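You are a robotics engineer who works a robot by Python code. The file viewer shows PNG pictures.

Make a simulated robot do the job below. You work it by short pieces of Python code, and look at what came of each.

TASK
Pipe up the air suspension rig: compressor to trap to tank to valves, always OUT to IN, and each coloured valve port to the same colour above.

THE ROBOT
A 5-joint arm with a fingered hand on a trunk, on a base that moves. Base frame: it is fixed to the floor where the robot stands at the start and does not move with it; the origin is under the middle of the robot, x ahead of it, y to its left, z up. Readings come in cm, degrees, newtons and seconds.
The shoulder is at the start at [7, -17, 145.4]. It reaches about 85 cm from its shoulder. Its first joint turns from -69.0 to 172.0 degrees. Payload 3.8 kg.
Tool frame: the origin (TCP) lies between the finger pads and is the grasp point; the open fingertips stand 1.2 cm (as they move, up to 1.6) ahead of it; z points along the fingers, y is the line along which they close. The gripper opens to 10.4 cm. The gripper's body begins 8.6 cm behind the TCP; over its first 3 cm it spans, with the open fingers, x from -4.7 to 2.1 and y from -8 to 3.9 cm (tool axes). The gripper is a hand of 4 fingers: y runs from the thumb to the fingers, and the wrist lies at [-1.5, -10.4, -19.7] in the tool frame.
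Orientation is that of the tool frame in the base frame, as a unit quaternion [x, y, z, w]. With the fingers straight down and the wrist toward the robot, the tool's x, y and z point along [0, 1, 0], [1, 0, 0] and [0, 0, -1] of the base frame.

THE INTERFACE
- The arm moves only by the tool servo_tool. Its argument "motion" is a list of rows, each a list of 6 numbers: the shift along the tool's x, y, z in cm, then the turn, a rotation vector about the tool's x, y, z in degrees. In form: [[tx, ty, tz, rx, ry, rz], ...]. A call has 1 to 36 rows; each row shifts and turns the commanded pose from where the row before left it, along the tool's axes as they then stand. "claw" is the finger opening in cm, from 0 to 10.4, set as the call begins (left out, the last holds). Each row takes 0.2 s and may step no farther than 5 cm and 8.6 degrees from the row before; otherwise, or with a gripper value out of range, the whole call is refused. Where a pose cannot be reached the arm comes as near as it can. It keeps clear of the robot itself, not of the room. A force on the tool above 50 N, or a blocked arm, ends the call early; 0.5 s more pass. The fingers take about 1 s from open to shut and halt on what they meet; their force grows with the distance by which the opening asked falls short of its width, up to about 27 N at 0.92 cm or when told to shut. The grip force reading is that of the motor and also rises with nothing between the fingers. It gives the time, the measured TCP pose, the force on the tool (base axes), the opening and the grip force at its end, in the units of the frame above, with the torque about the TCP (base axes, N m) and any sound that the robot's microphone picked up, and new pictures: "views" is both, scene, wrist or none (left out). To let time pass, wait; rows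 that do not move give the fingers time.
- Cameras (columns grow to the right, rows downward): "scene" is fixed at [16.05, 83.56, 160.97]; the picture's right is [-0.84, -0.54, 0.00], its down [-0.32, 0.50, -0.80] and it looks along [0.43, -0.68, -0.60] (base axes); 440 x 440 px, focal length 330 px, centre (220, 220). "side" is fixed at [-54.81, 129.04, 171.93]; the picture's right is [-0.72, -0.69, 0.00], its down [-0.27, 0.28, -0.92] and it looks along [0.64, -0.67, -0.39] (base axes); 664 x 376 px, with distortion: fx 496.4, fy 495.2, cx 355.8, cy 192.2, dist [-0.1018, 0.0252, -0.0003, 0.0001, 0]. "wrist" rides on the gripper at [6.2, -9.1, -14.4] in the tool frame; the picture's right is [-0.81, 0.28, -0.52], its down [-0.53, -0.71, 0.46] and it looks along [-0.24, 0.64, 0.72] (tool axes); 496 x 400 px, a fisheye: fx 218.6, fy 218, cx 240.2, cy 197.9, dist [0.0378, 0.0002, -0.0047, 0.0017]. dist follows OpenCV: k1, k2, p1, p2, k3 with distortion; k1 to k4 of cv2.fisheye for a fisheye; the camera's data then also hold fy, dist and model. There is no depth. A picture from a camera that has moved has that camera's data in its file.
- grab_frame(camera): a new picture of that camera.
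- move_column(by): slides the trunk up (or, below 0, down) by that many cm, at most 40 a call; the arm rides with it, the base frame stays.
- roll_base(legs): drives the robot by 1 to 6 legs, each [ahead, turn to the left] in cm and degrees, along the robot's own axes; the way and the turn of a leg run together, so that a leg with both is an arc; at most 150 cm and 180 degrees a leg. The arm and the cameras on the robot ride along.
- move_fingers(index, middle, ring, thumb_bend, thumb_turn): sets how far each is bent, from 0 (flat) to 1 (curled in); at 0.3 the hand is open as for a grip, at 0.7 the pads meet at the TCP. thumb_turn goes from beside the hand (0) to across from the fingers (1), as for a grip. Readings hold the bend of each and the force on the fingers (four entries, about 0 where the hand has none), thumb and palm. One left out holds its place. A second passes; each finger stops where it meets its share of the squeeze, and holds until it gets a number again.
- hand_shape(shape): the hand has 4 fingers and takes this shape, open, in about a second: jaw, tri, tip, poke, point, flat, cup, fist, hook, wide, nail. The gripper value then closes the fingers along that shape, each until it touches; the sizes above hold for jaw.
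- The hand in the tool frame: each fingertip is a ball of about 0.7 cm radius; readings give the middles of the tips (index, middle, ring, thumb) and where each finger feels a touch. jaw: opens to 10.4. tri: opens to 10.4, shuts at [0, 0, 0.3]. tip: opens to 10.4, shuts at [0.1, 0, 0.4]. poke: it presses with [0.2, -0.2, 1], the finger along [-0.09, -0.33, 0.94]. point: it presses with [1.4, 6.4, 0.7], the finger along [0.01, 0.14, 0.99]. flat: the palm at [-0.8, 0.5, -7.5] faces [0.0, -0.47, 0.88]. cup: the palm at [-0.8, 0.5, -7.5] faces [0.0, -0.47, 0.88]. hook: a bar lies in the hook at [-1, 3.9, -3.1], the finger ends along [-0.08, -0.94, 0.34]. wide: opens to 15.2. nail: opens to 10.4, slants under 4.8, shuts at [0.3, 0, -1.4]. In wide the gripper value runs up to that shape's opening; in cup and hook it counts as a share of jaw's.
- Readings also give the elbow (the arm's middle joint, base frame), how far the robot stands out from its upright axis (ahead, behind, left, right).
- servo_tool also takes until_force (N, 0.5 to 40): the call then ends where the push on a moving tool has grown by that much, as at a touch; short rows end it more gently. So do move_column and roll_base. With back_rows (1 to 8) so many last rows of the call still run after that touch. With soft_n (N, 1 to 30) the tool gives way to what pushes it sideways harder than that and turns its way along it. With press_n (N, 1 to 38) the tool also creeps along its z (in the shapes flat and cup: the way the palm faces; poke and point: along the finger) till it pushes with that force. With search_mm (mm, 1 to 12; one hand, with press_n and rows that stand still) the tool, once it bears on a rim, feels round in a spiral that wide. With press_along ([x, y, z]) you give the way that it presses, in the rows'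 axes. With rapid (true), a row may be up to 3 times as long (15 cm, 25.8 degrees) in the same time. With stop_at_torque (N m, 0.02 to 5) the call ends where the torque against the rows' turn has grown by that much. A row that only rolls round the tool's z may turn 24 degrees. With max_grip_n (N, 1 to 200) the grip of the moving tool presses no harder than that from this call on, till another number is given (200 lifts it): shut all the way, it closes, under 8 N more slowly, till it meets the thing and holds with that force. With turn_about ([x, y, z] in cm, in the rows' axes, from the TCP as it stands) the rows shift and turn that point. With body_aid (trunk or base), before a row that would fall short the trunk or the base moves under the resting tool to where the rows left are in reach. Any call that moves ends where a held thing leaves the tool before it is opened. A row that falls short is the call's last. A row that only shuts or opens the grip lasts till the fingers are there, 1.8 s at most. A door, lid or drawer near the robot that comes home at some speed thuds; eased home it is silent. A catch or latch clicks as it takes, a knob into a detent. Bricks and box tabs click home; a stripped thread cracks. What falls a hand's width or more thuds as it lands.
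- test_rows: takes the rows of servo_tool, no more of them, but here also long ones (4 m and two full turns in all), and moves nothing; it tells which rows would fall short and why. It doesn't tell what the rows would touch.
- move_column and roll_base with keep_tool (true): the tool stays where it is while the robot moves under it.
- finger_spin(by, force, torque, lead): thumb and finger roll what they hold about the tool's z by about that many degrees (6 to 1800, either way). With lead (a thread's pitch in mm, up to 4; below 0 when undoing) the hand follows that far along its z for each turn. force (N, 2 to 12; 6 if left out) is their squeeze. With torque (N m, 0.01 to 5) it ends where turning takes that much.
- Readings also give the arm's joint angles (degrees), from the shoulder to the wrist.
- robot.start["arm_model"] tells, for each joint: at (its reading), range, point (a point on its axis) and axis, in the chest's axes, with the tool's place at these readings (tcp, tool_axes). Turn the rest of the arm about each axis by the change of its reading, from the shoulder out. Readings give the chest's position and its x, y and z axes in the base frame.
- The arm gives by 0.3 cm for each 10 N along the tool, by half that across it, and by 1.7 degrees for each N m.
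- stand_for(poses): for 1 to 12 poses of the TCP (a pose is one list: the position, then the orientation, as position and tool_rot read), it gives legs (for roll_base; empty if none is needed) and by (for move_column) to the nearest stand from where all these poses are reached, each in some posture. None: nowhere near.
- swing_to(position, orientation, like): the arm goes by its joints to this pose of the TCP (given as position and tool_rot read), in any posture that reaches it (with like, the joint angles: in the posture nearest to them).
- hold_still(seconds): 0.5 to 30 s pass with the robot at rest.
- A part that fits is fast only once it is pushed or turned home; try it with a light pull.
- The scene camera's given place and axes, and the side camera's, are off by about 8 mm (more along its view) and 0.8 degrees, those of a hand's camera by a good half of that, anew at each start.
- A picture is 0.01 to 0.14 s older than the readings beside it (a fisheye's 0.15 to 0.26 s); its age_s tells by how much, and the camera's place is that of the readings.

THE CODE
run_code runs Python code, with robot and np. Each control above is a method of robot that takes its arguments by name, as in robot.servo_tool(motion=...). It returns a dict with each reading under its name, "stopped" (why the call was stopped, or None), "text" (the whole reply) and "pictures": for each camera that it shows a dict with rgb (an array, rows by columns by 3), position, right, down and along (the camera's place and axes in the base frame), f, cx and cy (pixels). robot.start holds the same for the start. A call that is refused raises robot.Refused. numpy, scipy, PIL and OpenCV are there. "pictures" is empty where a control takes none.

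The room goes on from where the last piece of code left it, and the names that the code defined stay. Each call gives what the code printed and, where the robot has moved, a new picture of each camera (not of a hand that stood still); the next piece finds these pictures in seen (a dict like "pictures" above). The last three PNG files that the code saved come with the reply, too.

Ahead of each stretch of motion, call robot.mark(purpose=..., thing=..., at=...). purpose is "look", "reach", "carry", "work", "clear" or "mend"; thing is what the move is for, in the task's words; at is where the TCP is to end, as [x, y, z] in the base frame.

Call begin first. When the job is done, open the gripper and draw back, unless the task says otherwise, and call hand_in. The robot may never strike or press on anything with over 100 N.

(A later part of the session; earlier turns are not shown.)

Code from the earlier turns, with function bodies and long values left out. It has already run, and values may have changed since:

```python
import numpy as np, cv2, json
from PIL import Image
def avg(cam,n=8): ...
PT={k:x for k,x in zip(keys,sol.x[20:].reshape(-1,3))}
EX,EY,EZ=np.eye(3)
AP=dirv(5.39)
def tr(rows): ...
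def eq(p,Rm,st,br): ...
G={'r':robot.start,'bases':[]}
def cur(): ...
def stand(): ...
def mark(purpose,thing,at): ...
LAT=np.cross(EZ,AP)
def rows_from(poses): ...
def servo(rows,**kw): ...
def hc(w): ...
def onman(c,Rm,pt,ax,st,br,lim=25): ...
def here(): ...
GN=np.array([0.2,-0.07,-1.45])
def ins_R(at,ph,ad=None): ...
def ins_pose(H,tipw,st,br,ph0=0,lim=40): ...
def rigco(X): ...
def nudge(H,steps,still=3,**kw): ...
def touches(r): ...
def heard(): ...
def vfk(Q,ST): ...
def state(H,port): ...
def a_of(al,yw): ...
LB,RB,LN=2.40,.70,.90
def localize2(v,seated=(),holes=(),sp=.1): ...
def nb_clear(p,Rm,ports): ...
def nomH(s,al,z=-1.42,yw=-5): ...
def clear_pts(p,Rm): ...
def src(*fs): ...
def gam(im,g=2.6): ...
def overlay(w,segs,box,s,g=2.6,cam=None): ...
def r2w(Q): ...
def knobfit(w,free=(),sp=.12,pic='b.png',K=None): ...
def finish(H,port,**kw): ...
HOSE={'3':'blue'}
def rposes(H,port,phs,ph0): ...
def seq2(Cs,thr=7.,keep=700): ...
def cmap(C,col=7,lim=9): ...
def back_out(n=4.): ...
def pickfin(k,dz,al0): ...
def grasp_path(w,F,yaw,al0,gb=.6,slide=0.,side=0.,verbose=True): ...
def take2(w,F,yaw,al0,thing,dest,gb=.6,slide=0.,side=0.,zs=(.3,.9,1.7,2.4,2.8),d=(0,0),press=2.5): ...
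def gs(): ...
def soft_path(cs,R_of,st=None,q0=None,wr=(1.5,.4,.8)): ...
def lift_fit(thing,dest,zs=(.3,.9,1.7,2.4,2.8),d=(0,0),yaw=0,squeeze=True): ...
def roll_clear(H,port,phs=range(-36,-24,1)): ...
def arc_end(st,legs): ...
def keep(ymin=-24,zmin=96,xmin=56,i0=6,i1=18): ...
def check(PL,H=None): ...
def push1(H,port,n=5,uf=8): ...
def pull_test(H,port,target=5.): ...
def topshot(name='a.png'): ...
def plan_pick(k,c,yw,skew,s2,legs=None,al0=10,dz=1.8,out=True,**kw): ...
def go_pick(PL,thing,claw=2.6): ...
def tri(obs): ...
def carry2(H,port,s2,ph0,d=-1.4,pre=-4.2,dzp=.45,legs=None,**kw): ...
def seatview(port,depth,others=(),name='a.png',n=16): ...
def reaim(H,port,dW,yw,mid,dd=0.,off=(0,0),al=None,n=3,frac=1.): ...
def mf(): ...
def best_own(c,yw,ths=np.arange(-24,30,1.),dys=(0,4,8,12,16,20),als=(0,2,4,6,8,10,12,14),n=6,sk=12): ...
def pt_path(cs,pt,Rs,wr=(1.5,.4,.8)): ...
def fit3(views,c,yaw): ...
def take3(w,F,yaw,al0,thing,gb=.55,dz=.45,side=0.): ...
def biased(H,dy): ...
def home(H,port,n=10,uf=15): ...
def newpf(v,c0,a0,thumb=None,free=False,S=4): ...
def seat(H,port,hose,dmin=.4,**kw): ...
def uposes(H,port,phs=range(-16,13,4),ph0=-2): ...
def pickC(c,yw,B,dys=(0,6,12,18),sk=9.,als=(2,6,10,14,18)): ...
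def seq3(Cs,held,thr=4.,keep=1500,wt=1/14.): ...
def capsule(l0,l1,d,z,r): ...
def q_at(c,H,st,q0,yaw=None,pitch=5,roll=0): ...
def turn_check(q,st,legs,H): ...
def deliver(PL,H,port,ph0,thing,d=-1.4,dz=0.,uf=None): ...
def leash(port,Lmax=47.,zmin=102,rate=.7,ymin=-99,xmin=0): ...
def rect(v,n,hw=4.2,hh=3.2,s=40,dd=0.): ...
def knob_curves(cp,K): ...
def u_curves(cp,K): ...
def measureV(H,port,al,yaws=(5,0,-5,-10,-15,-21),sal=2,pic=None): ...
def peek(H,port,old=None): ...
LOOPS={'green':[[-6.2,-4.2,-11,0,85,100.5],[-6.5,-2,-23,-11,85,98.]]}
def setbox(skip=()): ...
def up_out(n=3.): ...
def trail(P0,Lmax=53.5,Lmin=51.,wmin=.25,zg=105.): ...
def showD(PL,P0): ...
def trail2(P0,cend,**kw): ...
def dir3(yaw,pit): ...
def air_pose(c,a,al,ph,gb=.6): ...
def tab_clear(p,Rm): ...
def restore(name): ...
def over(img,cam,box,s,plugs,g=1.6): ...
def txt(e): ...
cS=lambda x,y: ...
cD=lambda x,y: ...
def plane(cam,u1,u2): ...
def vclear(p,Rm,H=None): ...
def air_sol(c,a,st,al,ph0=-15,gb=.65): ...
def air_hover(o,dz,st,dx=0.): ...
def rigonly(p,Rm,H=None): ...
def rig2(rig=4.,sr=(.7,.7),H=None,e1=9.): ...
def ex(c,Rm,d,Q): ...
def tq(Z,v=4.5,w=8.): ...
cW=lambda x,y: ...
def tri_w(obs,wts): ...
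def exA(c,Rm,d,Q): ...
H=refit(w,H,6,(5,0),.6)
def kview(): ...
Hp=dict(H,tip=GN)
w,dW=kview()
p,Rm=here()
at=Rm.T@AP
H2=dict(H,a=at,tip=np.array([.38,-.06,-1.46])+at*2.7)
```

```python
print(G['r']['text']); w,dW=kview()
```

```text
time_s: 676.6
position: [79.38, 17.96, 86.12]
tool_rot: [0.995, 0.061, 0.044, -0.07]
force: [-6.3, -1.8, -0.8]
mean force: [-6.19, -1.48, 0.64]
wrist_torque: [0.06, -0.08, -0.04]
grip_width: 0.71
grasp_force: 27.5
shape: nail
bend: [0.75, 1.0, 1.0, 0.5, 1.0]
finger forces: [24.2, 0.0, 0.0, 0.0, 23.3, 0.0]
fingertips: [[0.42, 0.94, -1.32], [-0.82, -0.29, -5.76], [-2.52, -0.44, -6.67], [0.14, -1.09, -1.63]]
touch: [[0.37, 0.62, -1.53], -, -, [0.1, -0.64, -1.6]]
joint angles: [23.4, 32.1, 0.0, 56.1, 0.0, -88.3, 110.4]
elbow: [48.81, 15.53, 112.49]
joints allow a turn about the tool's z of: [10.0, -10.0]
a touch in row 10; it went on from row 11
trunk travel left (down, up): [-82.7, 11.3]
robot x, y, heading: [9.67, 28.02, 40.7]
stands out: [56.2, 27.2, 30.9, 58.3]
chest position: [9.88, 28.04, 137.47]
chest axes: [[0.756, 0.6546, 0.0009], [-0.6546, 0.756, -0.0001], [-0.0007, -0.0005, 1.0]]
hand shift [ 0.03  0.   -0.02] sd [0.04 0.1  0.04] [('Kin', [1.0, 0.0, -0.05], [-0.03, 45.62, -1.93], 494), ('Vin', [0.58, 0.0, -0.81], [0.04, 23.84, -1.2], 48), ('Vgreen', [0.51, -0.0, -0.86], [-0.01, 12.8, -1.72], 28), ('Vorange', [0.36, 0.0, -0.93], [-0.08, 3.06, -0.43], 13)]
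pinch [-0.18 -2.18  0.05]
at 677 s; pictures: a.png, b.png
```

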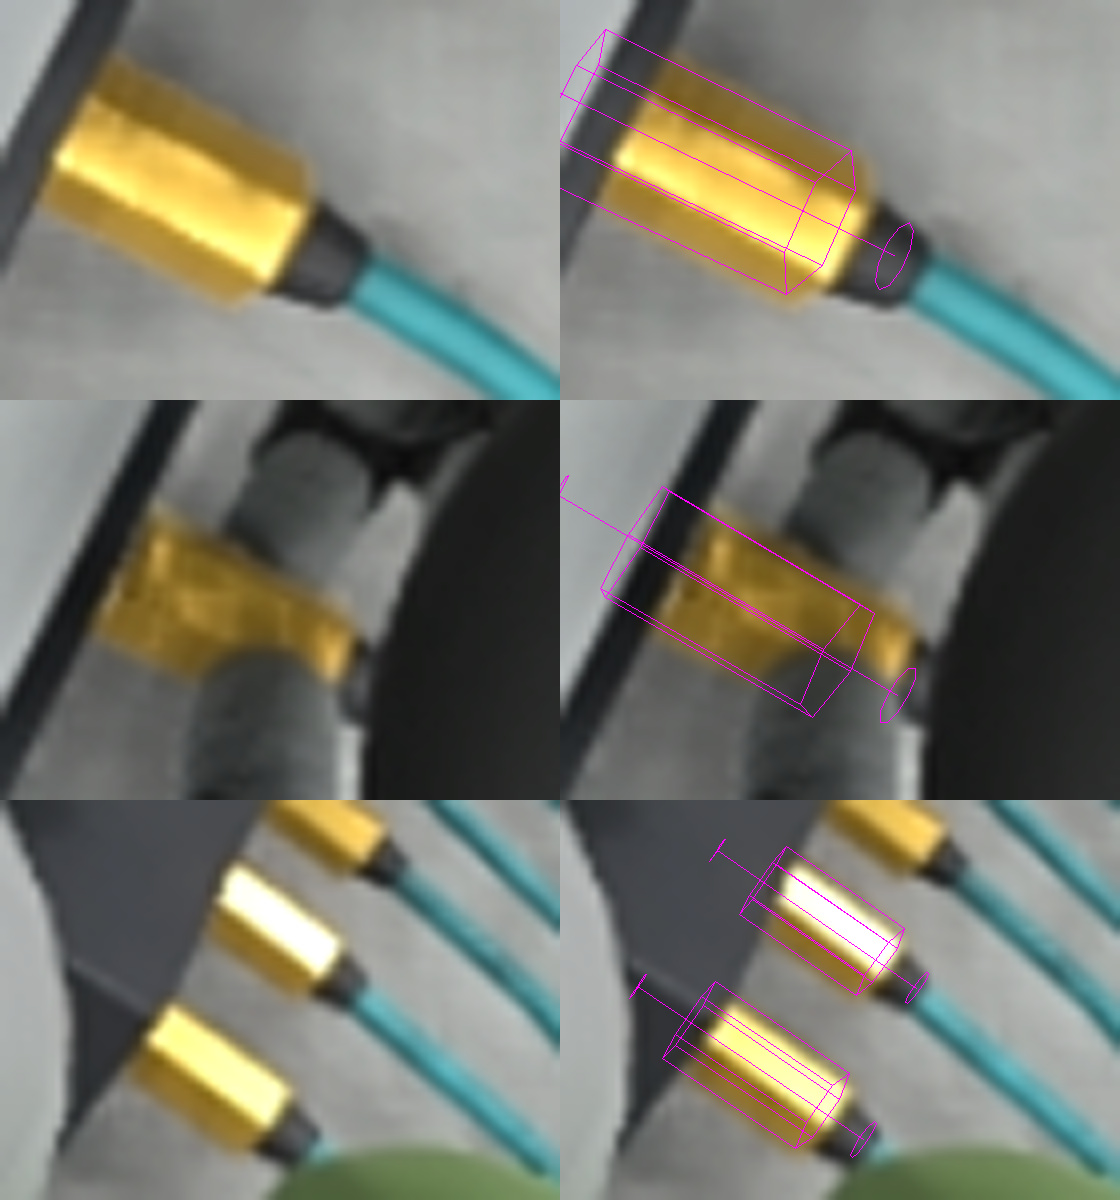

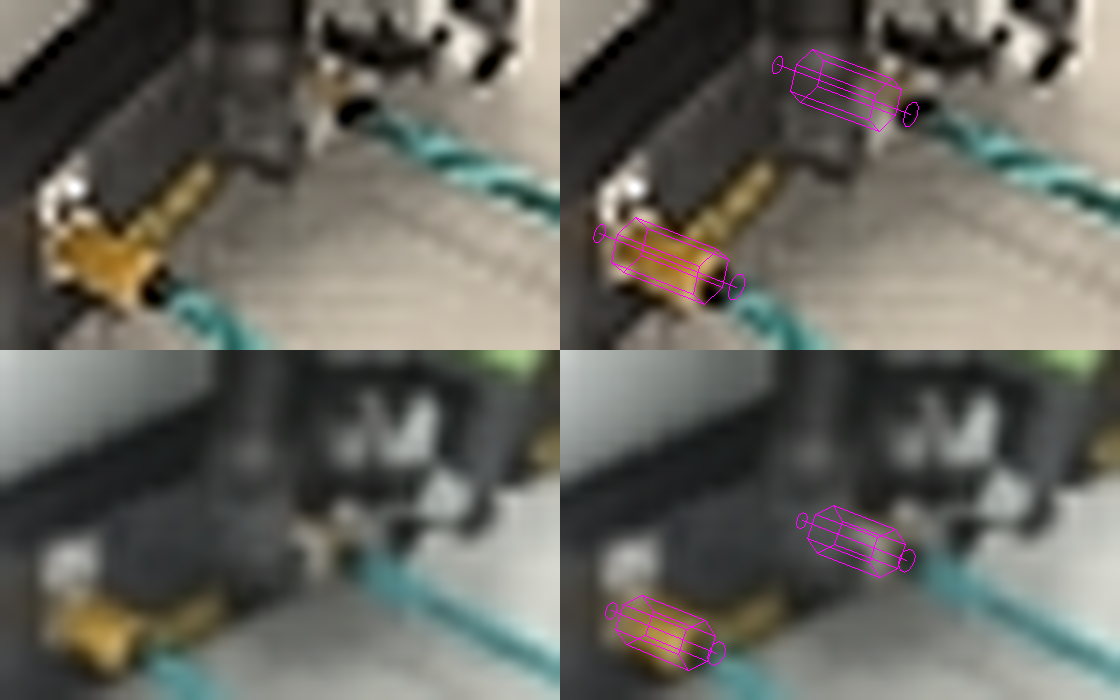

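```python
p,Rm=here(); at=Rm.T@AP; print('AP in tool: yaw %.1f al %.1f'%(np.degrees(np.arctan2(at[1],at[0])),np.degrees(np.arcsin(at[2]))))
mid=np.array([.26,-.02,-1.55]); dW2=dW+.2*AP+(w['tp']+w['tR']@mid)-(p+Rm@mid)
poses,a7=reaim(dict(al=np.degrees(np.arcsin(at[2]))),'Kout',dW2,-7,mid,dd=.15,off=(.05,.07),n=3)
pl_,Rl=poses[-1]; m1=pl_+Rl@mid; st=stand()
tail=[onman(m1+.15*i*AP+.02*i*EZ+.01*i*LAT,Rl,mid,AP,st,0)[:2] for i in range(1,8)]
for x in poses+tail[::2]: print(np.round(rigco(x[0]+x[1]@mid+dW2)-rigco(PT['Kout']),2),clear_pts(x[0]+dW2,x[1]),eq(*x,st,0)[1].round())
print(tr(rows_from(poses+tail)))
```

```text
AP in tool: yaw 2.4 al 5.3
[-0.16 -1.95  0.04] rig 1.00 (pt 3) table 1.66 (pt 0) [ 24.  32.  56. -88. 110.]
[-0.09 -1.9   0.05] rig 1.09 (pt 3) table 1.66 (pt 0) [ 25.  32.  53. -89. 112.]
[-0.02 -1.85  0.06] rig 0.90 (pt 2) table 1.66 (pt 0) [ 27.  32.  51. -90. 114.]
[ 0.05 -1.8   0.07] rig 0.67 (pt 2) table 1.67 (pt 0) [ 29.  31.  48. -90. 116.]
[ 0.06 -1.65  0.09] rig 0.52 (pt 2) table 1.69 (pt 0) [ 29.  31.  47. -90. 116.]
[ 0.08 -1.35  0.13] rig 0.22 (pt 2) table 1.72 (pt 0) [ 30.  31.  46. -89. 115.]
[ 0.1  -1.05  0.17] rig -0.08 (pt 2) table 1.76 (pt 0) [ 31.  31.  45. -89. 115.]
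[ 0.12 -0.75  0.21] rig -0.38 (pt 2) table 1.79 (pt 0) [ 32.  31.  43. -88. 115.]
every row is in reach
at 677 s; pictures: scene, wrist, side
```

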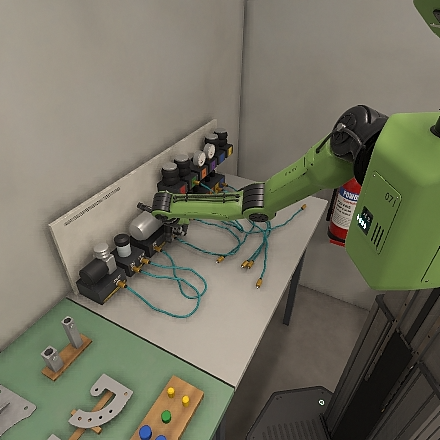

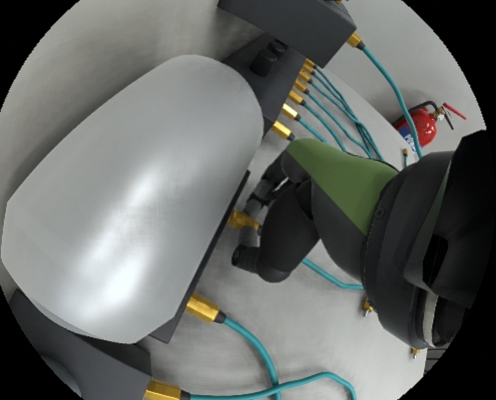

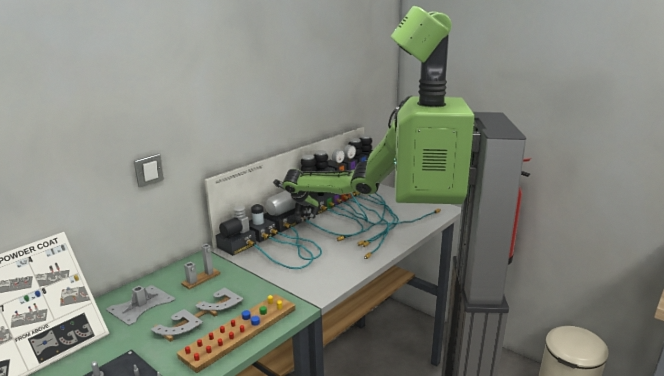

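```python
mark('work','push the plug home into Kout',tail[4][0])
H2=dict(H2,a=a7,tip=mid+a7*2.55)
servo(rows_from(poses+tail[:6])+[[0]*6]*2,until_force=13,back_rows=2); state(H2,'Kout'); print(G['r']['wrist_torque'],[l for l in G['r']['text'].split('\n') if 'row' in l])
if heard(): print(finish(H2,'Kout',claw=2.2,back=1.5,up=.5))
```

```text
t 679.0 None | tip [0.09 1.32 0.06] F lat/in/up [ -2.9 -16.2   0.3] gf 26.7 w 0.73 ['heard: snap'] [0.31, 0.61, -1.45] [0.25, -0.74, -1.64]
[0.01, -0.27, -0.05] []
t 680.5 None | tip [0.34 0.74 0.28] F lat/in/up [-0.1  5.  -1.2] gf 27.0 w 0.72 [] [0.45, 0.57, -1.47] [0.5, -0.69, -1.49]
t 682.9 stop None p [77.88 18.07 86.77] F [0.4, 0.7, -0.1] T [0.0, 0.02, 0.0] w 2.24 gf 0.0 q [ 23.9  31.5  57.4 -95.6 117.7] st [  9.78  28.    40.89 137.39] fkerr [0.29 0.01 0.12] [ 0.14 -0.02 -0.14]
   > joints allow a turn about the tool's z of: [0.0, -30.0]
True
at 683 s; pictures: scene, wrist, side
```

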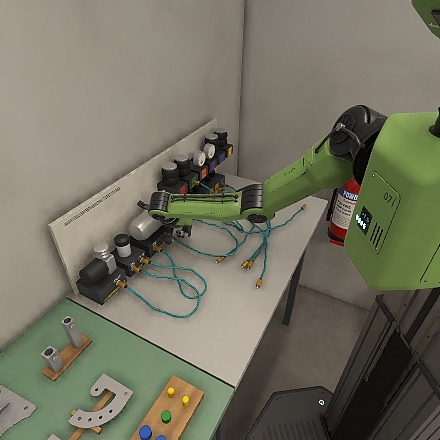

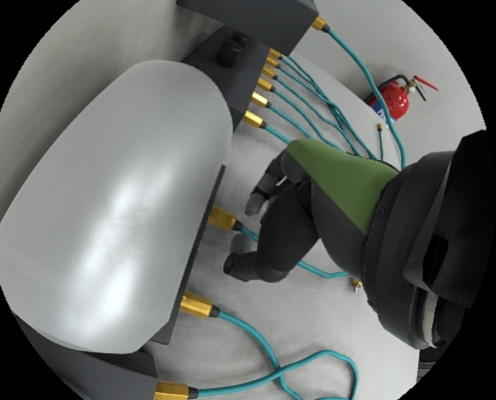

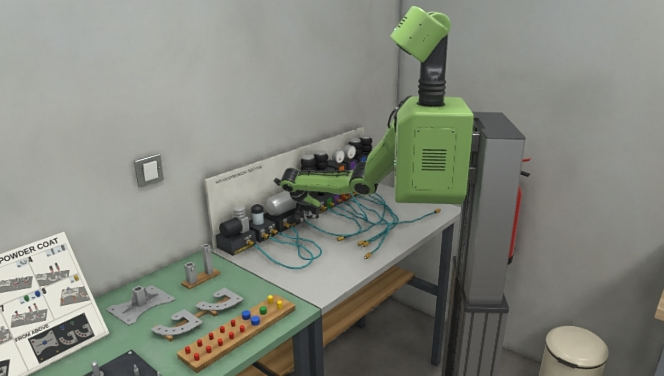

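```python
HOSE['9L']='Kout'
sc=topshot('a.png'); sd=avg('side',16)
Image.fromarray(cv2.resize(gam(sc['rgb'][170:300,170:310],1.2),None,fx=7,fy=7,interpolation=cv2.INTER_CUBIC)).save('b.png')
Image.fromarray(cv2.resize(gam(sd['rgb'][170:270,290:445],1.2),None,fx=7,fy=7,interpolation=cv2.INTER_CUBIC)).save('c.png')
C=best_own(np.array([44.8,18.8,85.7]),108,ths=np.r_[stand()[2],np.arange(20,60,2.)],n=12); print(np.round(C[np.abs(C[:,2]-stand()[2])<.01][:8],1))
```

```text
[(60.34, 16.68, 3.2), (51.78, 13.67, 8.2), (48.96, -27.87, 3.3), (44.78, 18.8, 3.9), (34.77, -21.21, 9.0)]
[[  9.8  28.   36.  146.7   8.   -0.5   0.    0.  -40.5  22.6  99.  -21.4  41.1   0. ]
 [  9.8  28.   38.  147.6  10.   -0.5   0.    0.  -41.1  23.2  95.9 -17.3  44.6   0. ]
 [  9.8  28.   36.  142.3  10.   -0.5   0.    0.1 -45.4  28.2 108.8 -25.6  48.2   0. ]
 [  9.8  28.   34.  146.4   6.   -0.5   0.    0.1 -39.2  21.1 100.5 -24.6  36.8   0. ]
 [  9.8  28.   38.  144.2  12.   -0.5   0.    0.1 -45.2  27.6 103.5 -20.   50.4   0. ]
 [  9.8  28.   34.  140.2   8.   -0.5   0.    0.1 -45.6  28.9 114.5 -31.7  46.1   0. ]
 [  9.8  28.   40.9 147.6  14.   -0.5   0.    0.1 -43.3  25.4  93.7 -11.6  51.5   0. ]
 [  9.8  28.   40.  145.8  14.   -0.5   0.    0.1 -44.9  27.   98.3 -14.5  52.5   0. ]
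 [  9.8  28.   40.9 147.1  10.   -0.5   0.    0.2 -43.6  25.7  96.1 -14.9  46.4   4. ]
 [  9.8  28.   38.  143.8   8.   -0.5   0.    0.2 -45.2  27.7 105.4 -22.9  45.    4. ]
 [  9.8  28.   40.  145.3  10.   -0.5   0.    0.2 -45.3  27.5 100.8 -17.9  47.5   4. ]
 [  9.8  28.   36.  142.3   6.   -0.5   0.    0.2 -45.   27.8 109.8 -28.   42.2   4. ]]
[[  9.8  28.   40.9 147.6  14.   -0.5   0.    0.1 -43.3  25.4  93.7 -11.6  51.5   0. ]
 [  9.8  28.   40.9 147.1  10.   -0.5   0.    0.2 -43.6  25.7  96.1 -14.9  46.4   4. ]
 [  9.8  28.   40.9 144.7  12.   -0.5   0.    0.2 -46.8  29.2 101.3 -16.   51.2   4. ]
 [  9.8  28.   40.9 143.1  14.   -0.5   0.    0.4 -49.   32.  104.1 -15.7  55.3   4. ]
 [  9.8  28.   40.9 147.5   6.   -0.5   0.    0.5 -42.9  25.1  96.3 -16.6  40.1   8. ]
 [  9.8  28.   40.9 144.4   8.   -0.5   0.    0.5 -46.8  29.4 103.1 -18.8  45.8   8. ]
 [  9.8  28.   40.9 142.5  10.   -0.5   0.    0.7 -49.4  32.8 106.6 -19.   50.5   8. ]
 [  9.8  28.   40.9 141.3  12.   -0.5   0.    1.  -51.2  35.5 108.6 -18.2  54.5   8. ]]
at 683 s; pictures: a.png, b.png, c.png
```

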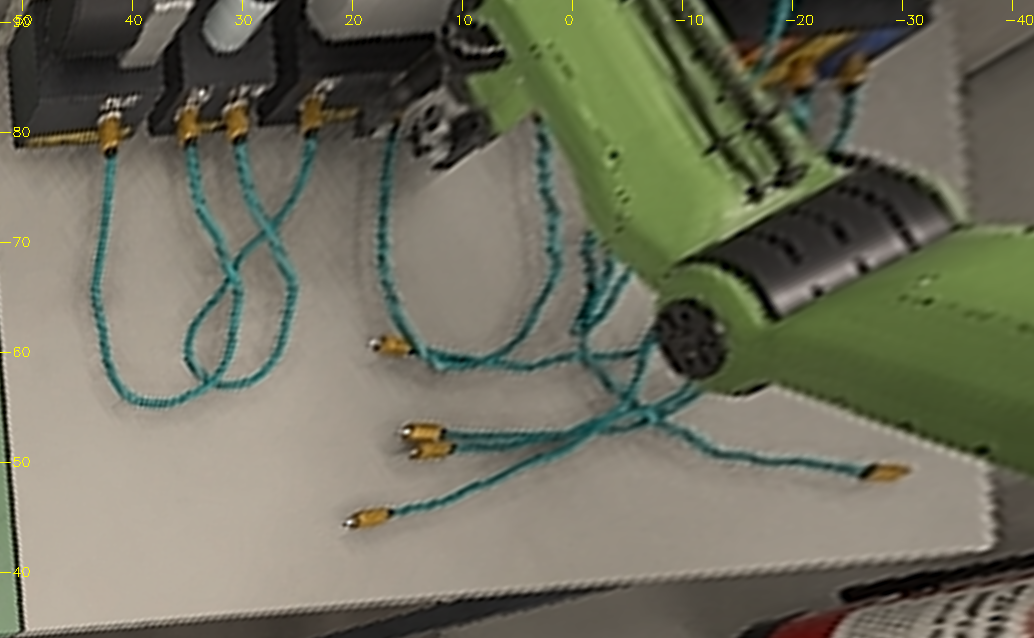

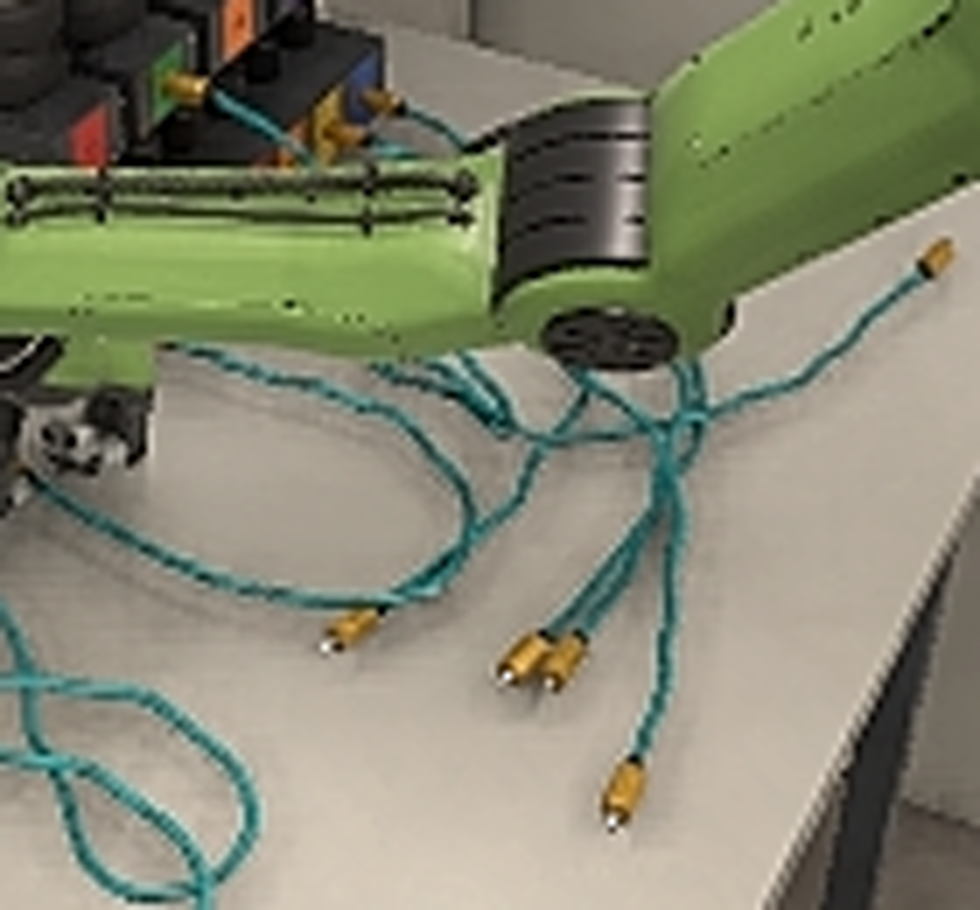

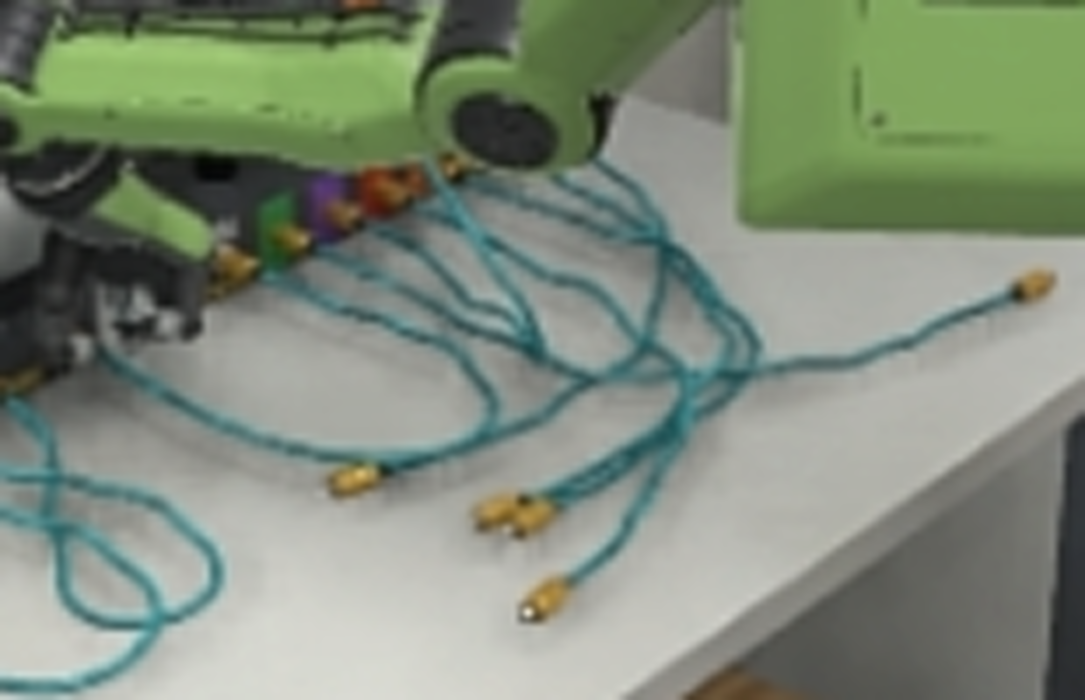

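```python
st=stand(); Ht=dict(a=a_of(7,-6),al=7,yaw=-6); Ht['tip']=GN+2.7*Ht['a']
roll_clear(Ht,'Ured',range(-16,13,4)); print([(ph,round(nb_clear(PT['Ured']+1.25*AP-ins_R(Ht['a'],ph)@Ht['tip'],ins_R(Ht['a'],ph),['Ugreen']),1)) for ph in range(-16,13,4)])
for th in(34,36,38,st[2]):
    o_=[]
    for h in(137.4,140,142,144,146,148):
        s2=np.r_[st[:2],th,h]; x=ins_pose(Ht,PT['Ured']+.4*AP,s2,0,0)
        o_.append((h,round(x[2],1),eq(x[0],x[1],s2,0)[1].round().astype(int).tolist()) if x else None)
    print(th,o_)
print(np.round(C[(np.abs(C[:,2]-st[2])<.01)&(C[:,3]<143)],1))
```

```text
Ured [(-16, 0.4, 13.3), (-12, 0.4, 13.5), (-8, 0.4, 13.8), (-4, 0.4, 14.0), (0, 0.4, 14.2), (4, 0.4, 14.2), (8, 0.4, 14.1), (12, 0.4, 14.0)]
[(-16, 3.9), (-12, 3.6), (-8, 3.3), (-4, 3.0), (0, 2.6), (4, 2.3), (8, 1.9), (12, 1.5)]
34 [(137.4, 3.1, [28, 40, 68, -105, 106]), (140, 3.9, [27, 38, 65, -101, 107]), (142, 4.6, [27, 38, 61, -98, 107]), (144, 5.4, [27, 37, 58, -94, 108]), (146, 6.3, [28, 36, 54, -90, 108]), (148, 7.4, [29, 35, 49, -86, 108])]
36 [(137.4, 0.5, [25, 42, 69, -106, 107]), (140, 1.4, [25, 40, 66, -102, 108]), (142, 2.1, [25, 39, 62, -98, 109]), (144, 3.0, [25, 38, 59, -95, 109]), (146, 4.1, [26, 37, 55, -91, 110]), (148, 5.2, [26, 36, 50, -86, 110])]
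38 [(137.4, -2.2, [23, 44, 70, -106, 109]), (140, -1.2, [22, 42, 66, -102, 110]), (142, -0.4, [22, 41, 63, -99, 111]), (144, 0.6, [23, 40, 59, -95, 111]), (146, 1.7, [23, 39, 55, -91, 111]), (148, 2.9, [24, 38, 51, -87, 112])]
40.89207131204497 [(137.4, -6.3, [19, 46, 71, -107, 111]), (140, -5.1, [19, 45, 67, -103, 113]), (142, -4.1, [19, 43, 64, -100, 113]), (144, -3.0, [19, 42, 60, -96, 114]), (146, -1.8, [20, 41, 56, -92, 114]), (148, -0.4, [21, 40, 51, -88, 114])]
[[  9.8  28.   40.9 142.5  10.   -0.5   0.    0.7 -49.4  32.8 106.6 -19.   50.5   8. ]
 [  9.8  28.   40.9 141.3  12.   -0.5   0.    1.  -51.2  35.5 108.6 -18.2  54.5   8. ]
 [  9.8  28.   40.9 140.4  14.   -0.5   0.    1.3 -52.5  37.8 109.6 -16.8  58.    8. ]
 [  9.8  28.   40.9 142.4   6.   -0.5   0.    1.3 -49.1  32.6 108.  -21.5  44.8  12. ]
 [  9.8  28.   40.9 140.9   8.   -0.5   0.    1.5 -51.2  35.9 110.5 -21.1  49.3  12. ]
 [  9.8  28.   40.9 139.8  10.   -0.5   0.    1.8 -52.9  38.7 112.  -20.   53.3  12. ]
 [  9.8  28.   40.9 139.1  12.   -0.5   0.    2.1 -54.1  40.9 112.5 -18.4  56.7  12. ]
 [  9.8  28.   40.9 142.9   2.   -0.5   0.    2.1 -48.2  31.3 107.7 -22.8  37.9  16. ]
 [  9.8  28.   40.9 140.9   4.   -0.5   0.    2.3 -50.8  35.4 111.5 -23.3  43.2  16. ]
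 [  9.8  28.   40.9 138.6  14.   -0.5   0.    2.4 -55.1  42.9 112.7 -16.4  59.8  12. ]
 [  9.8  28.   40.9 139.6   6.   -0.5   0.    2.6 -52.7  38.7 113.5 -22.6  47.8  16. ]
 [  9.8  28.   40.9 138.7   8.   -0.5   0.    2.9 -54.2  41.4 114.5 -21.3  51.7  16. ]
 [  9.8  28.   40.9 138.1  10.   -0.5   0.    3.2 -55.4  43.9 114.9 -19.6  55.2  16. ]
 [  9.8  28.   40.9 141.4   0.   -0.5   0.    3.4 -49.9  33.8 111.2 -24.4  36.   20. ]
 [  9.8  28.   40.9 139.7   2.   -0.5   0.    3.7 -52.2  37.9 114.2 -24.5  41.4  20. ]
 [  9.8  28.   40.9 138.6   4.   -0.5   0.    4.  -53.9  41.2 115.7 -23.6  45.8  20. ]]
at 683 s; pictures: none, as the robot has not moved
```

```python
LOOPS['nine']=[[-1,14.5,-24,0,85,88.3]]; setbox()
thing='free end of the red-port hose'; dest='the upper red port'
PL=plan_pick('7L',np.array([44.8,18.8,85.71]),108,5,np.r_[st[:3],146.],al0=10,tab=6,extra=(lambda b_,r_:(lambda *a:np.r_[b_(*a),r_(*a)]))(back_out(3.),rig2(5.)))
p,Rm=vfk(PL['A'],st); print(rigonly(p,Rm).min(1).round(1)); print((p+Rm@GN).round(1))
```

```text
al 9.8 s*ph -0.5 dyaw -0.0 cost 0.0 [-45.  27.  99. -16.  47.]
cost 85 legs None qt [-16.  43. 104. -68. 103.]
[[ 77.6  17.9  88.2  -1.    2.3  46.1 -79.9  19.2  32.2  64.2 -93.4 116.3]
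 [ 76.8  17.8  88.7  -0.4   2.9  38.3 -75.8   9.4  34.2  77.  -88.  113.6]
 [ 75.3  17.9  89.8   0.7   4.   38.  -72.4  -0.7  37.3  88.7 -81.2 110.5]
 [ 73.1  19.   91.4   2.4   5.6  42.8 -70.4 -10.6  41.4  99.4 -72.8 105.7]
 [ 71.3  19.8 100.4   8.8  14.5  47.2 -70.5 -15.8  43.3 104.2 -68.2 102.7]
 [ 67.8  20.3  98.5   9.7  12.7  57.5 -73.1 -21.6  43.  106.7 -62.   96.7]
 [ 60.3  20.8  95.4   7.1   9.7  82.3 -76.1 -32.6  41.8 110.4 -49.   84.7]
 [ 52.8  20.5  92.9   6.3   7.2 104.  -76.5 -42.   39.1 111.7 -35.9  72.2]
 [ 46.5  18.9  89.6   7.1   3.9 114.9 -77.6 -47.5  33.3 107.7 -23.7  58.1]]
column moves (by, rig, table) [(np.float64(8.6), np.float64(3.0), np.float64(5.9)), (np.float64(0.0), np.float64(8.8), np.float64(14.5))]
[2.8 3.2 3.3 3.6 4.  4.6 5.3 6.  7.2]
[[77.7 17.9 88.1]
 [77.6 17.9 88.2]
 [77.3 17.9 88.4]
 [76.8 17.8 88.7]
 [76.1 17.8 89.2]
 [75.3 17.9 89.8]
 [74.4 18.4 90.6]
 [73.1 19.  91.4]
 [71.3 19.8 91.8]]
at 683 s; pictures: none, as the robot has not moved
```

```python
w,F=go_pick(PL,thing,claw=2.4); print({k:F[k] for k in ('c','yaw')})
```

```text
rows 12 clear [2.76 2.26] every row is in reach
al 9.8 s*ph -0.5 dyaw -0.0 cost 0.0 [-45.  27.  99. -16.  47.]
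rows 15 clear [8.83 1.78] every row is in reach
t 690.9 stop None p [45.22 18.31 86.26] F [-0.3, 0.1, 0.9] T [-0.02, -0.01, 0.0] w 2.43 gf 0.0 q [-47.3  29.9 103.3 -18.5  50.1] st [  9.78  28.    40.89 146.  ] fkerr [ 0.14 -0.03  0.14] [-0.01  0.05 -0.09]
   > mean force: [0.14, -0.05, 0.11]
   > joints allow a turn about the tool's z of: [0.0, 0.0]
ff [0.0, 0.1, 0.0, 0.0, 0.1, 0.1] tips [[0.24, 1.93, -1.44], [-0.81, -0.38, -4.67], [-2.5, -0.67, -5.48], [0.27, -1.94, -1.53]] bend [0.71, 0.93, 0.95, 0.5, 1.0]
plug [44.9  18.58 85.71] moved [ 0.1  -0.22  0.  ] yaw 106.4 inl 0.66
{'c': array([44.9 , 18.58, 85.71]), 'yaw': np.float64(106.3819065126648)}
at 691 s; pictures: scene, wrist, side, a.png, b.png
```

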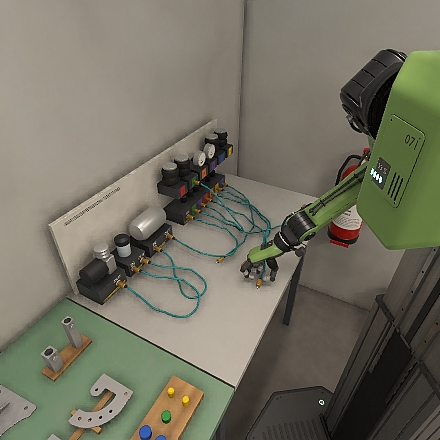

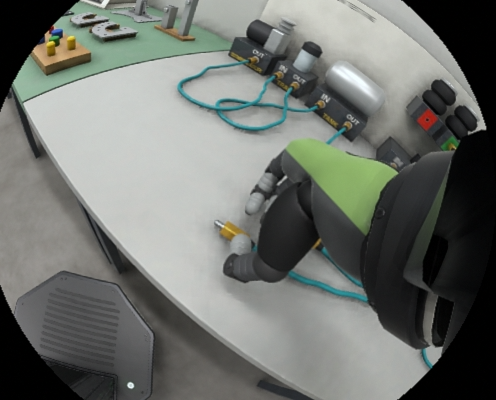

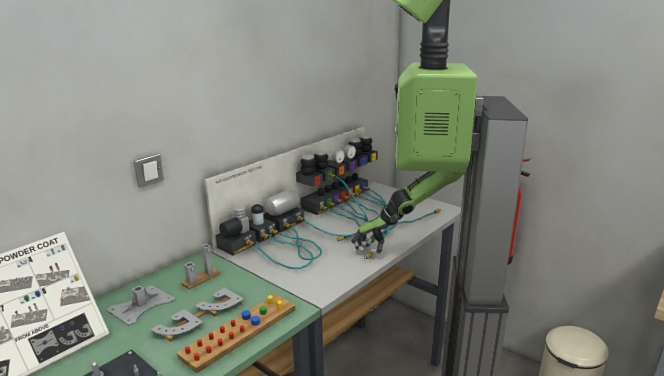

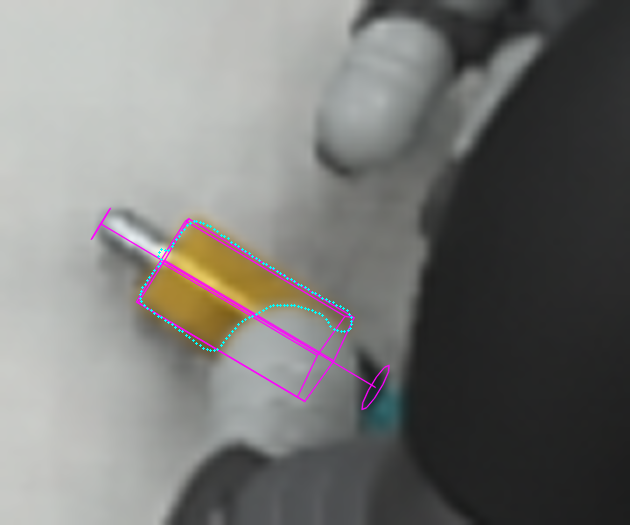

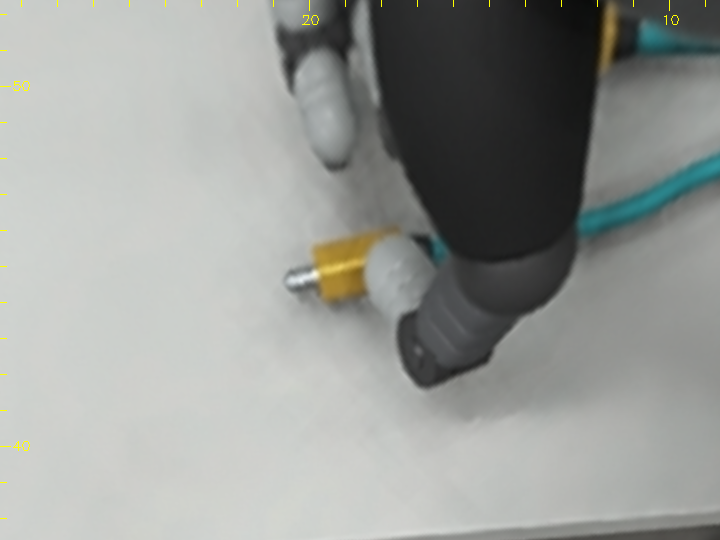

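```python
o=take2(w,F,F['yaw']+5,10,thing,dest,gb=.7)
t=touches(G['r'])
if t[0] and t[3] and G['r']['grip_width']>.5:
    w,H,al=lift_fit(thing,dest,yaw=0,d=(.3,-.6),squeeze=False)
    print({k:np.round(H[k],2) for k in('c','a','tip','al','yaw')})
```

```text
al 11.5 s*ph -0.5 dyaw 0.0 cost 0.0 [-45.  28.  98. -15.  50.]
down [-0.8, -0.5, 2.5] [None, None, None, [-0.25, -2.19, -0.9]] [45.05 17.89 85.73]
t 693.9 w 0.95 gf 4.4 touch [0.35, 0.61, -1.34] [0.33, -0.78, -1.7] F [-0.  -0.4  1.6] tips [0.29, 0.99, -1.39] [0.28, -1.25, -1.55]
t 695.5 w 0.72 gf 12.1 touch [0.44, 0.49, -1.26] [0.28, -0.76, -1.55] F [ 0.1  0.1 -0. ] tips [0.36, 1.01, -1.32] [0.28, -1.25, -1.55]
photo al 11.2 yaw 2.0 roll 31 x [ 0.65  0.01 -0.06] sd [1.8 1.4] tip [ 3.03 -0.02 -0.93] noise 34 [(13, 459), (11, 103), (11, 103)]
al0 11.4 mid [ 0.33 -0.13 -1.4 ]
{'c': array([ 0.97, -0.09, -1.34]), 'a': array([0.98, 0.03, 0.19]), 'tip': array([ 3.03, -0.02, -0.93]), 'al': np.float64(11.21), 'yaw': np.float64(1.97)}
at 696 s; pictures: scene, wrist, side, a.png
```

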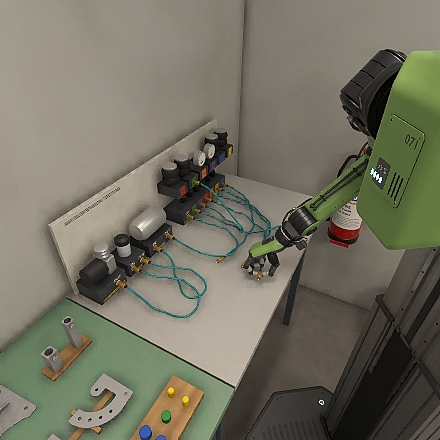

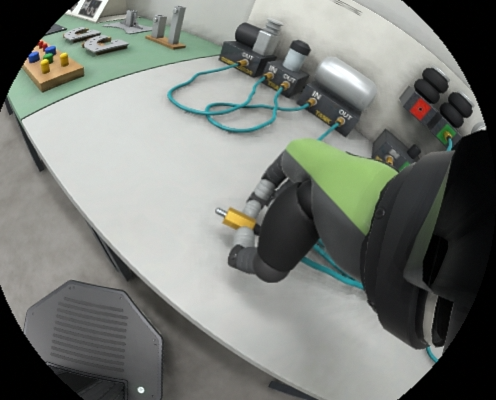

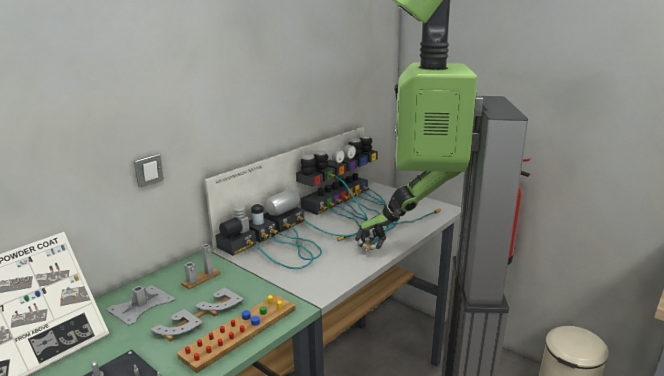

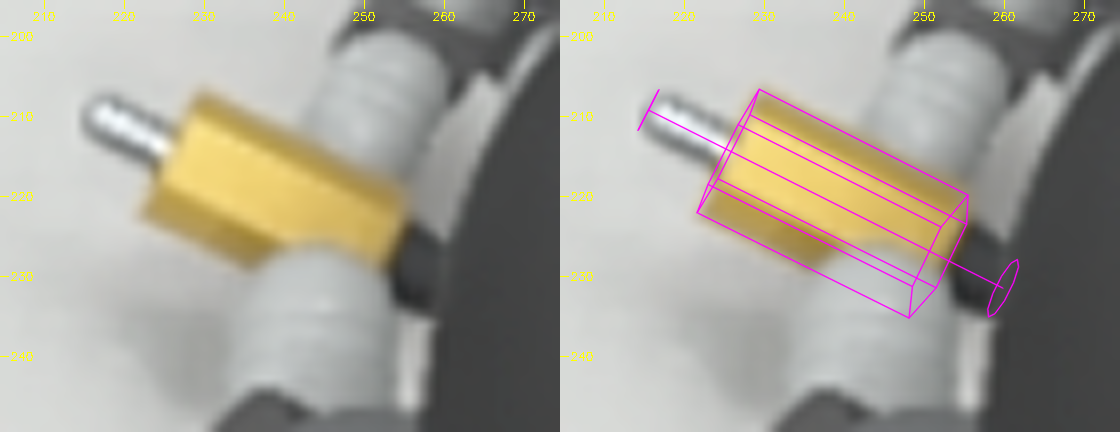

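```python
Hc_=biased(H,-4)
PL=carry2(Hc_,'Ured',stand(),-2,extra=leash('Vred',zmin=104),tab=5)
p,Rm=vfk(PL['B'],stand()); print(np.round(np.c_[p+Rm@GN,np.linalg.norm(p+Rm@GN-PT['Vred'],axis=1)],1))
```

```text
roll -6.5
cost 100 legs None qt None
[[ 48.1  18.3  90.6   6.5   4.9 111.4  -0.4 -47.7  37.1 109.  -26.1  60.7]
 [ 53.2  18.7  95.    6.9   9.2 102.3  -7.9 -42.5  43.2 117.8 -49.4  69.1]
 [ 59.   17.6  99.2  10.1  13.3  86.9 -13.9 -34.3  47.2 120.9 -70.1  78.3]
 [ 65.4  15.1 102.5  12.1  16.4  65.2 -14.  -23.7  49.  116.1 -85.1  89.1]
 [ 70.9  11.6 103.2   8.6  16.9  40.9  -8.7 -12.6  47.5 103.7 -93.4 101.3]
 [ 74.4   8.1 101.5   5.   15.3  16.8  -2.6  -1.6  44.4  86.8 -97.  114.7]]
roll -5.2
roll -4.1
B fine: rig [7.3 6.6 5.9 5.4 5.  4.5 3.9 3.3 3.2 2.9 2.4 2.  1.6 1.2] tab [16.5 16.3 15.9 15.6 15.3 14.9 14.6 14.3 14.2 14.1 14.  14.  14.  13.9]
[[ 45.4  17.3  88.4  46.6]
 [ 48.1  18.3  90.6  45. ]
 [ 50.6  18.7  92.8  43.5]
 [ 53.2  18.7  95.   41.9]
 [ 56.   18.3  97.1  40.1]
 [ 59.   17.6  99.2  38.2]
 [ 62.2  16.5 101.1  36. ]
 [ 65.4  15.1 102.5  33.7]
 [ 68.4  13.4 103.2  31.3]
 [ 70.9  11.6 103.2  28.8]
 [ 72.9   9.8 102.5  26.3]
 [ 74.4   8.1 101.5  23.9]
 [ 75.5   6.6 100.4  21.7]
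 [ 77.    6.8 100.   21.1]
 [ 78.3   6.9  99.9  20.7]]
at 696 s; pictures: none, as the robot has not moved
```

```python
PL=carry2(Hc_,'Ured',stand(),-2,extra=leash('Vred',zmin=105,rate=.88),tab=5)
deliver(PL,Hc_,'Ured',-2,thing+' to '+dest)
w,H,dW=measureV(H,'Ured',H['al'],yaws=(5,0,-5,-10,-15),sal=2,pic='b.png')
```

```text
roll -6.5
cost 122 legs None qt None
[[ 47.1  18.   90.6   7.2   4.9 111.5  -1.  -48.7  36.7 110.1 -27.4  60.2]
 [ 50.4  18.2  94.9   8.1   9.1 102.7  -9.3 -45.   41.6 121.  -53.1  67.7]
 [ 55.   17.2  99.4  10.4  13.3  88.2 -16.5 -37.4  45.3 126.  -75.6  76.2]
 [ 62.   15.1 103.   12.8  17.   66.4 -17.9 -26.2  48.1 121.7 -91.4  87. ]
 [ 68.8  11.7 103.9  10.2  17.6  41.2 -11.8 -14.   47.5 107.9 -98.4  99.9]
 [ 73.7   8.2 101.8   5.6  15.6  16.8  -3.7  -2.1  44.5  88.3 -98.9 114.2]]
roll -5.2
roll -4.1
B fine: rig [8.7 7.9 7.  6.3 5.6 4.8 4.  3.3 3.2 2.9 2.4 2.  1.6 1.2] tab [17.  16.8 16.4 16.  15.6 15.1 14.7 14.3 14.2 14.1 14.  14.  14.  13.9]
roll -4.1
roll -4.1
rows 25 clear [3.4  2.66] every row is in reach
t 700.7 stop None p [78.37  6.69 98.37] F [-0.2, 0.7, -0.6] T [0.0, -0.04, -0.03] w 0.62 gf 12.3 q [ 10.   42.1  68.8 -92.7 118.4] st [  9.78  28.01  40.89 146.  ] fkerr [ 0.04 -0.01  0.01] [0.13 0.03 0.09]
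   > mean force: [0.14, 0.39, -0.02]
   > touch: [[0.4, 0.47, -1.31], -, -, [0.36, -0.86, -1.53]]
   > joints allow a turn about the tool's z of: [0.0, -40.0]
ff [10.5, 0.0, 0.1, 0.1, 10.6, 0.0] tips [[0.39, 0.93, -1.26], [-0.81, -0.22, -5.79], [-2.5, -0.42, -6.53], [0.35, -1.32, -1.53]] bend [0.75, 1.0, 1.0, 0.5, 1.0]
t 700.7 w 0.62 gf 12.3 touch [0.4, 0.47, -1.31] [0.36, -0.86, -1.53] F [ 0.4  0.2 -0. ] tips [0.39, 0.93, -1.26] [0.35, -1.32, -1.53]
knob fit [0.3  0.24 0.11] sd [0.08 0.02 0.09] rms 0.56 n 44
photo al 9.8 yaw 2.9 roll 31 x [ 0.61 -0.01 -0.02] sd [1.8 1.8] tip [ 3.02 -0.06 -0.98] noise 26 [(9, 59)]
tip rel [ 0.31 -1.09  0.07] axis left/up [-4.8  1.6] F [ 0.4  0.2 -0. ]
at 701 s; pictures: scene, wrist, side, b.png, a.png
```

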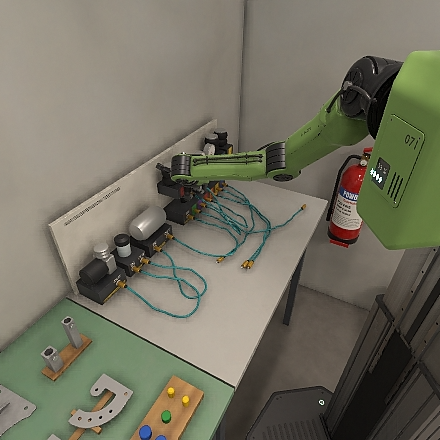

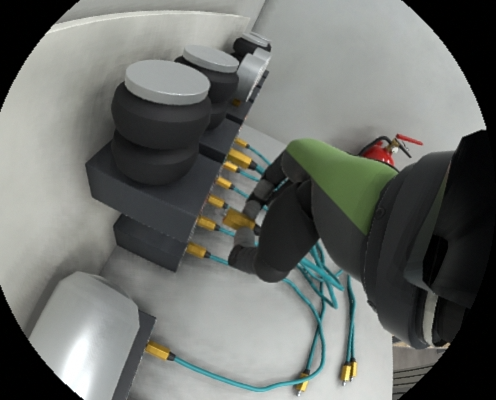

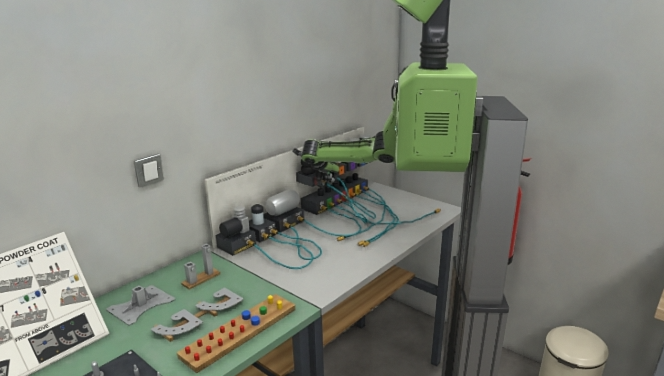

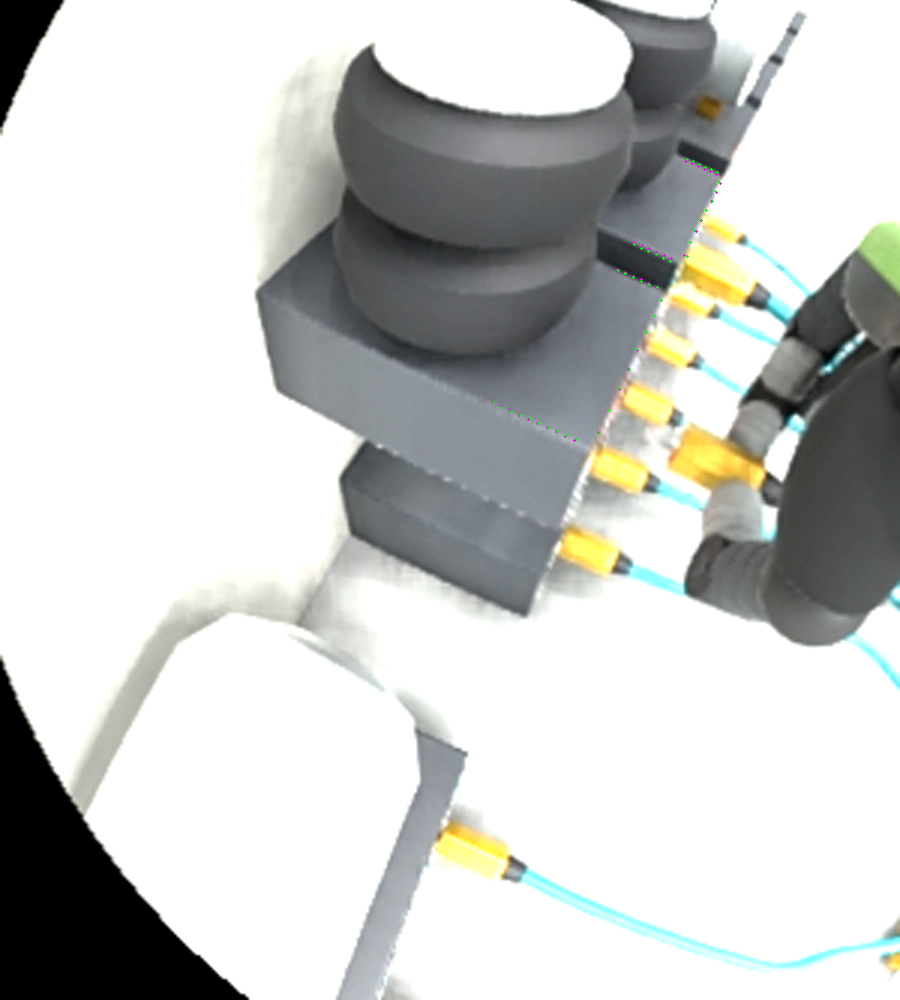

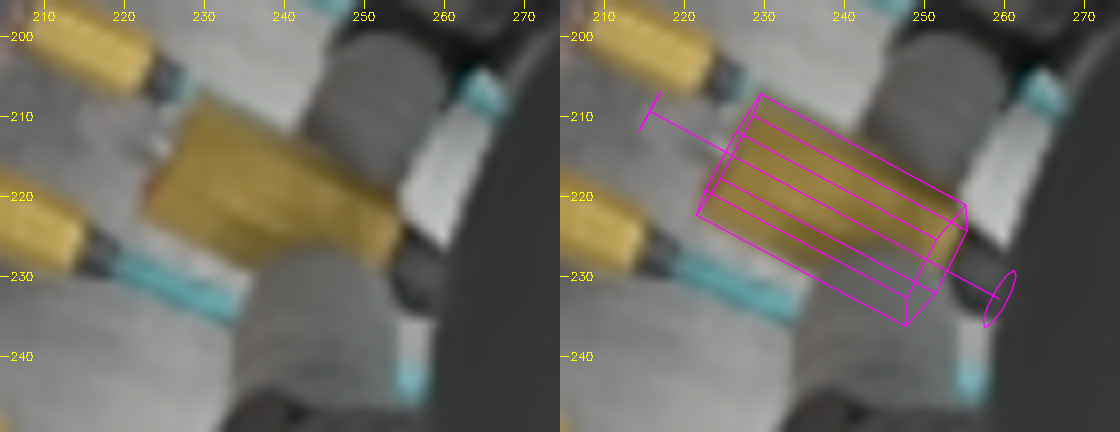

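```python
dL=localize2(w,['Ugreen','Kout','Vin','Vgreen','Vpurple','Vred'],sp=.3); print(np.round([dW@LAT,dW@AP,dW[2]],2))
cam=hc(w); pl=[(PT[n]-AP*LB/2-dW,AP) for n in('Ugreen','Kout','Vin','Vgreen','Vred')]
Image.fromarray(np.vstack([over(w,cam,(205,140,275,190),8,pl,1.2),over(w,cam,(170,215,240,265),8,pl,1.2),over(w,cam,(125,330,195,370),8,pl,1.2)])).save('a.png')
```

```text
hand shift [ 0.08  0.   -0.01] sd [0.04 0.3  0.06] [('Ugreen', [0.59, 0.0, -0.8], [0.02, 36.26, 2.32], 259), ('Kout', [1.0, 0.0, 0.0], [-0.01, 53.85, -1.64], 29), ('Vin', [0.89, 0.0, -0.45], [-0.11, 36.05, -0.16], 7), ('Vgreen', [0.83, 0.0, -0.56], [-0.14, 33.65, 0.31], 7), ('Vpurple', [0.76, 0.0, -0.65], [-0.09, 21.78, -0.21], 7), ('Vred', [0.69, 0.0, -0.72], [-0.08, 36.22, -0.9], 7)]
[0.3  0.24 0.11]
at 701 s; pictures: a.png
```

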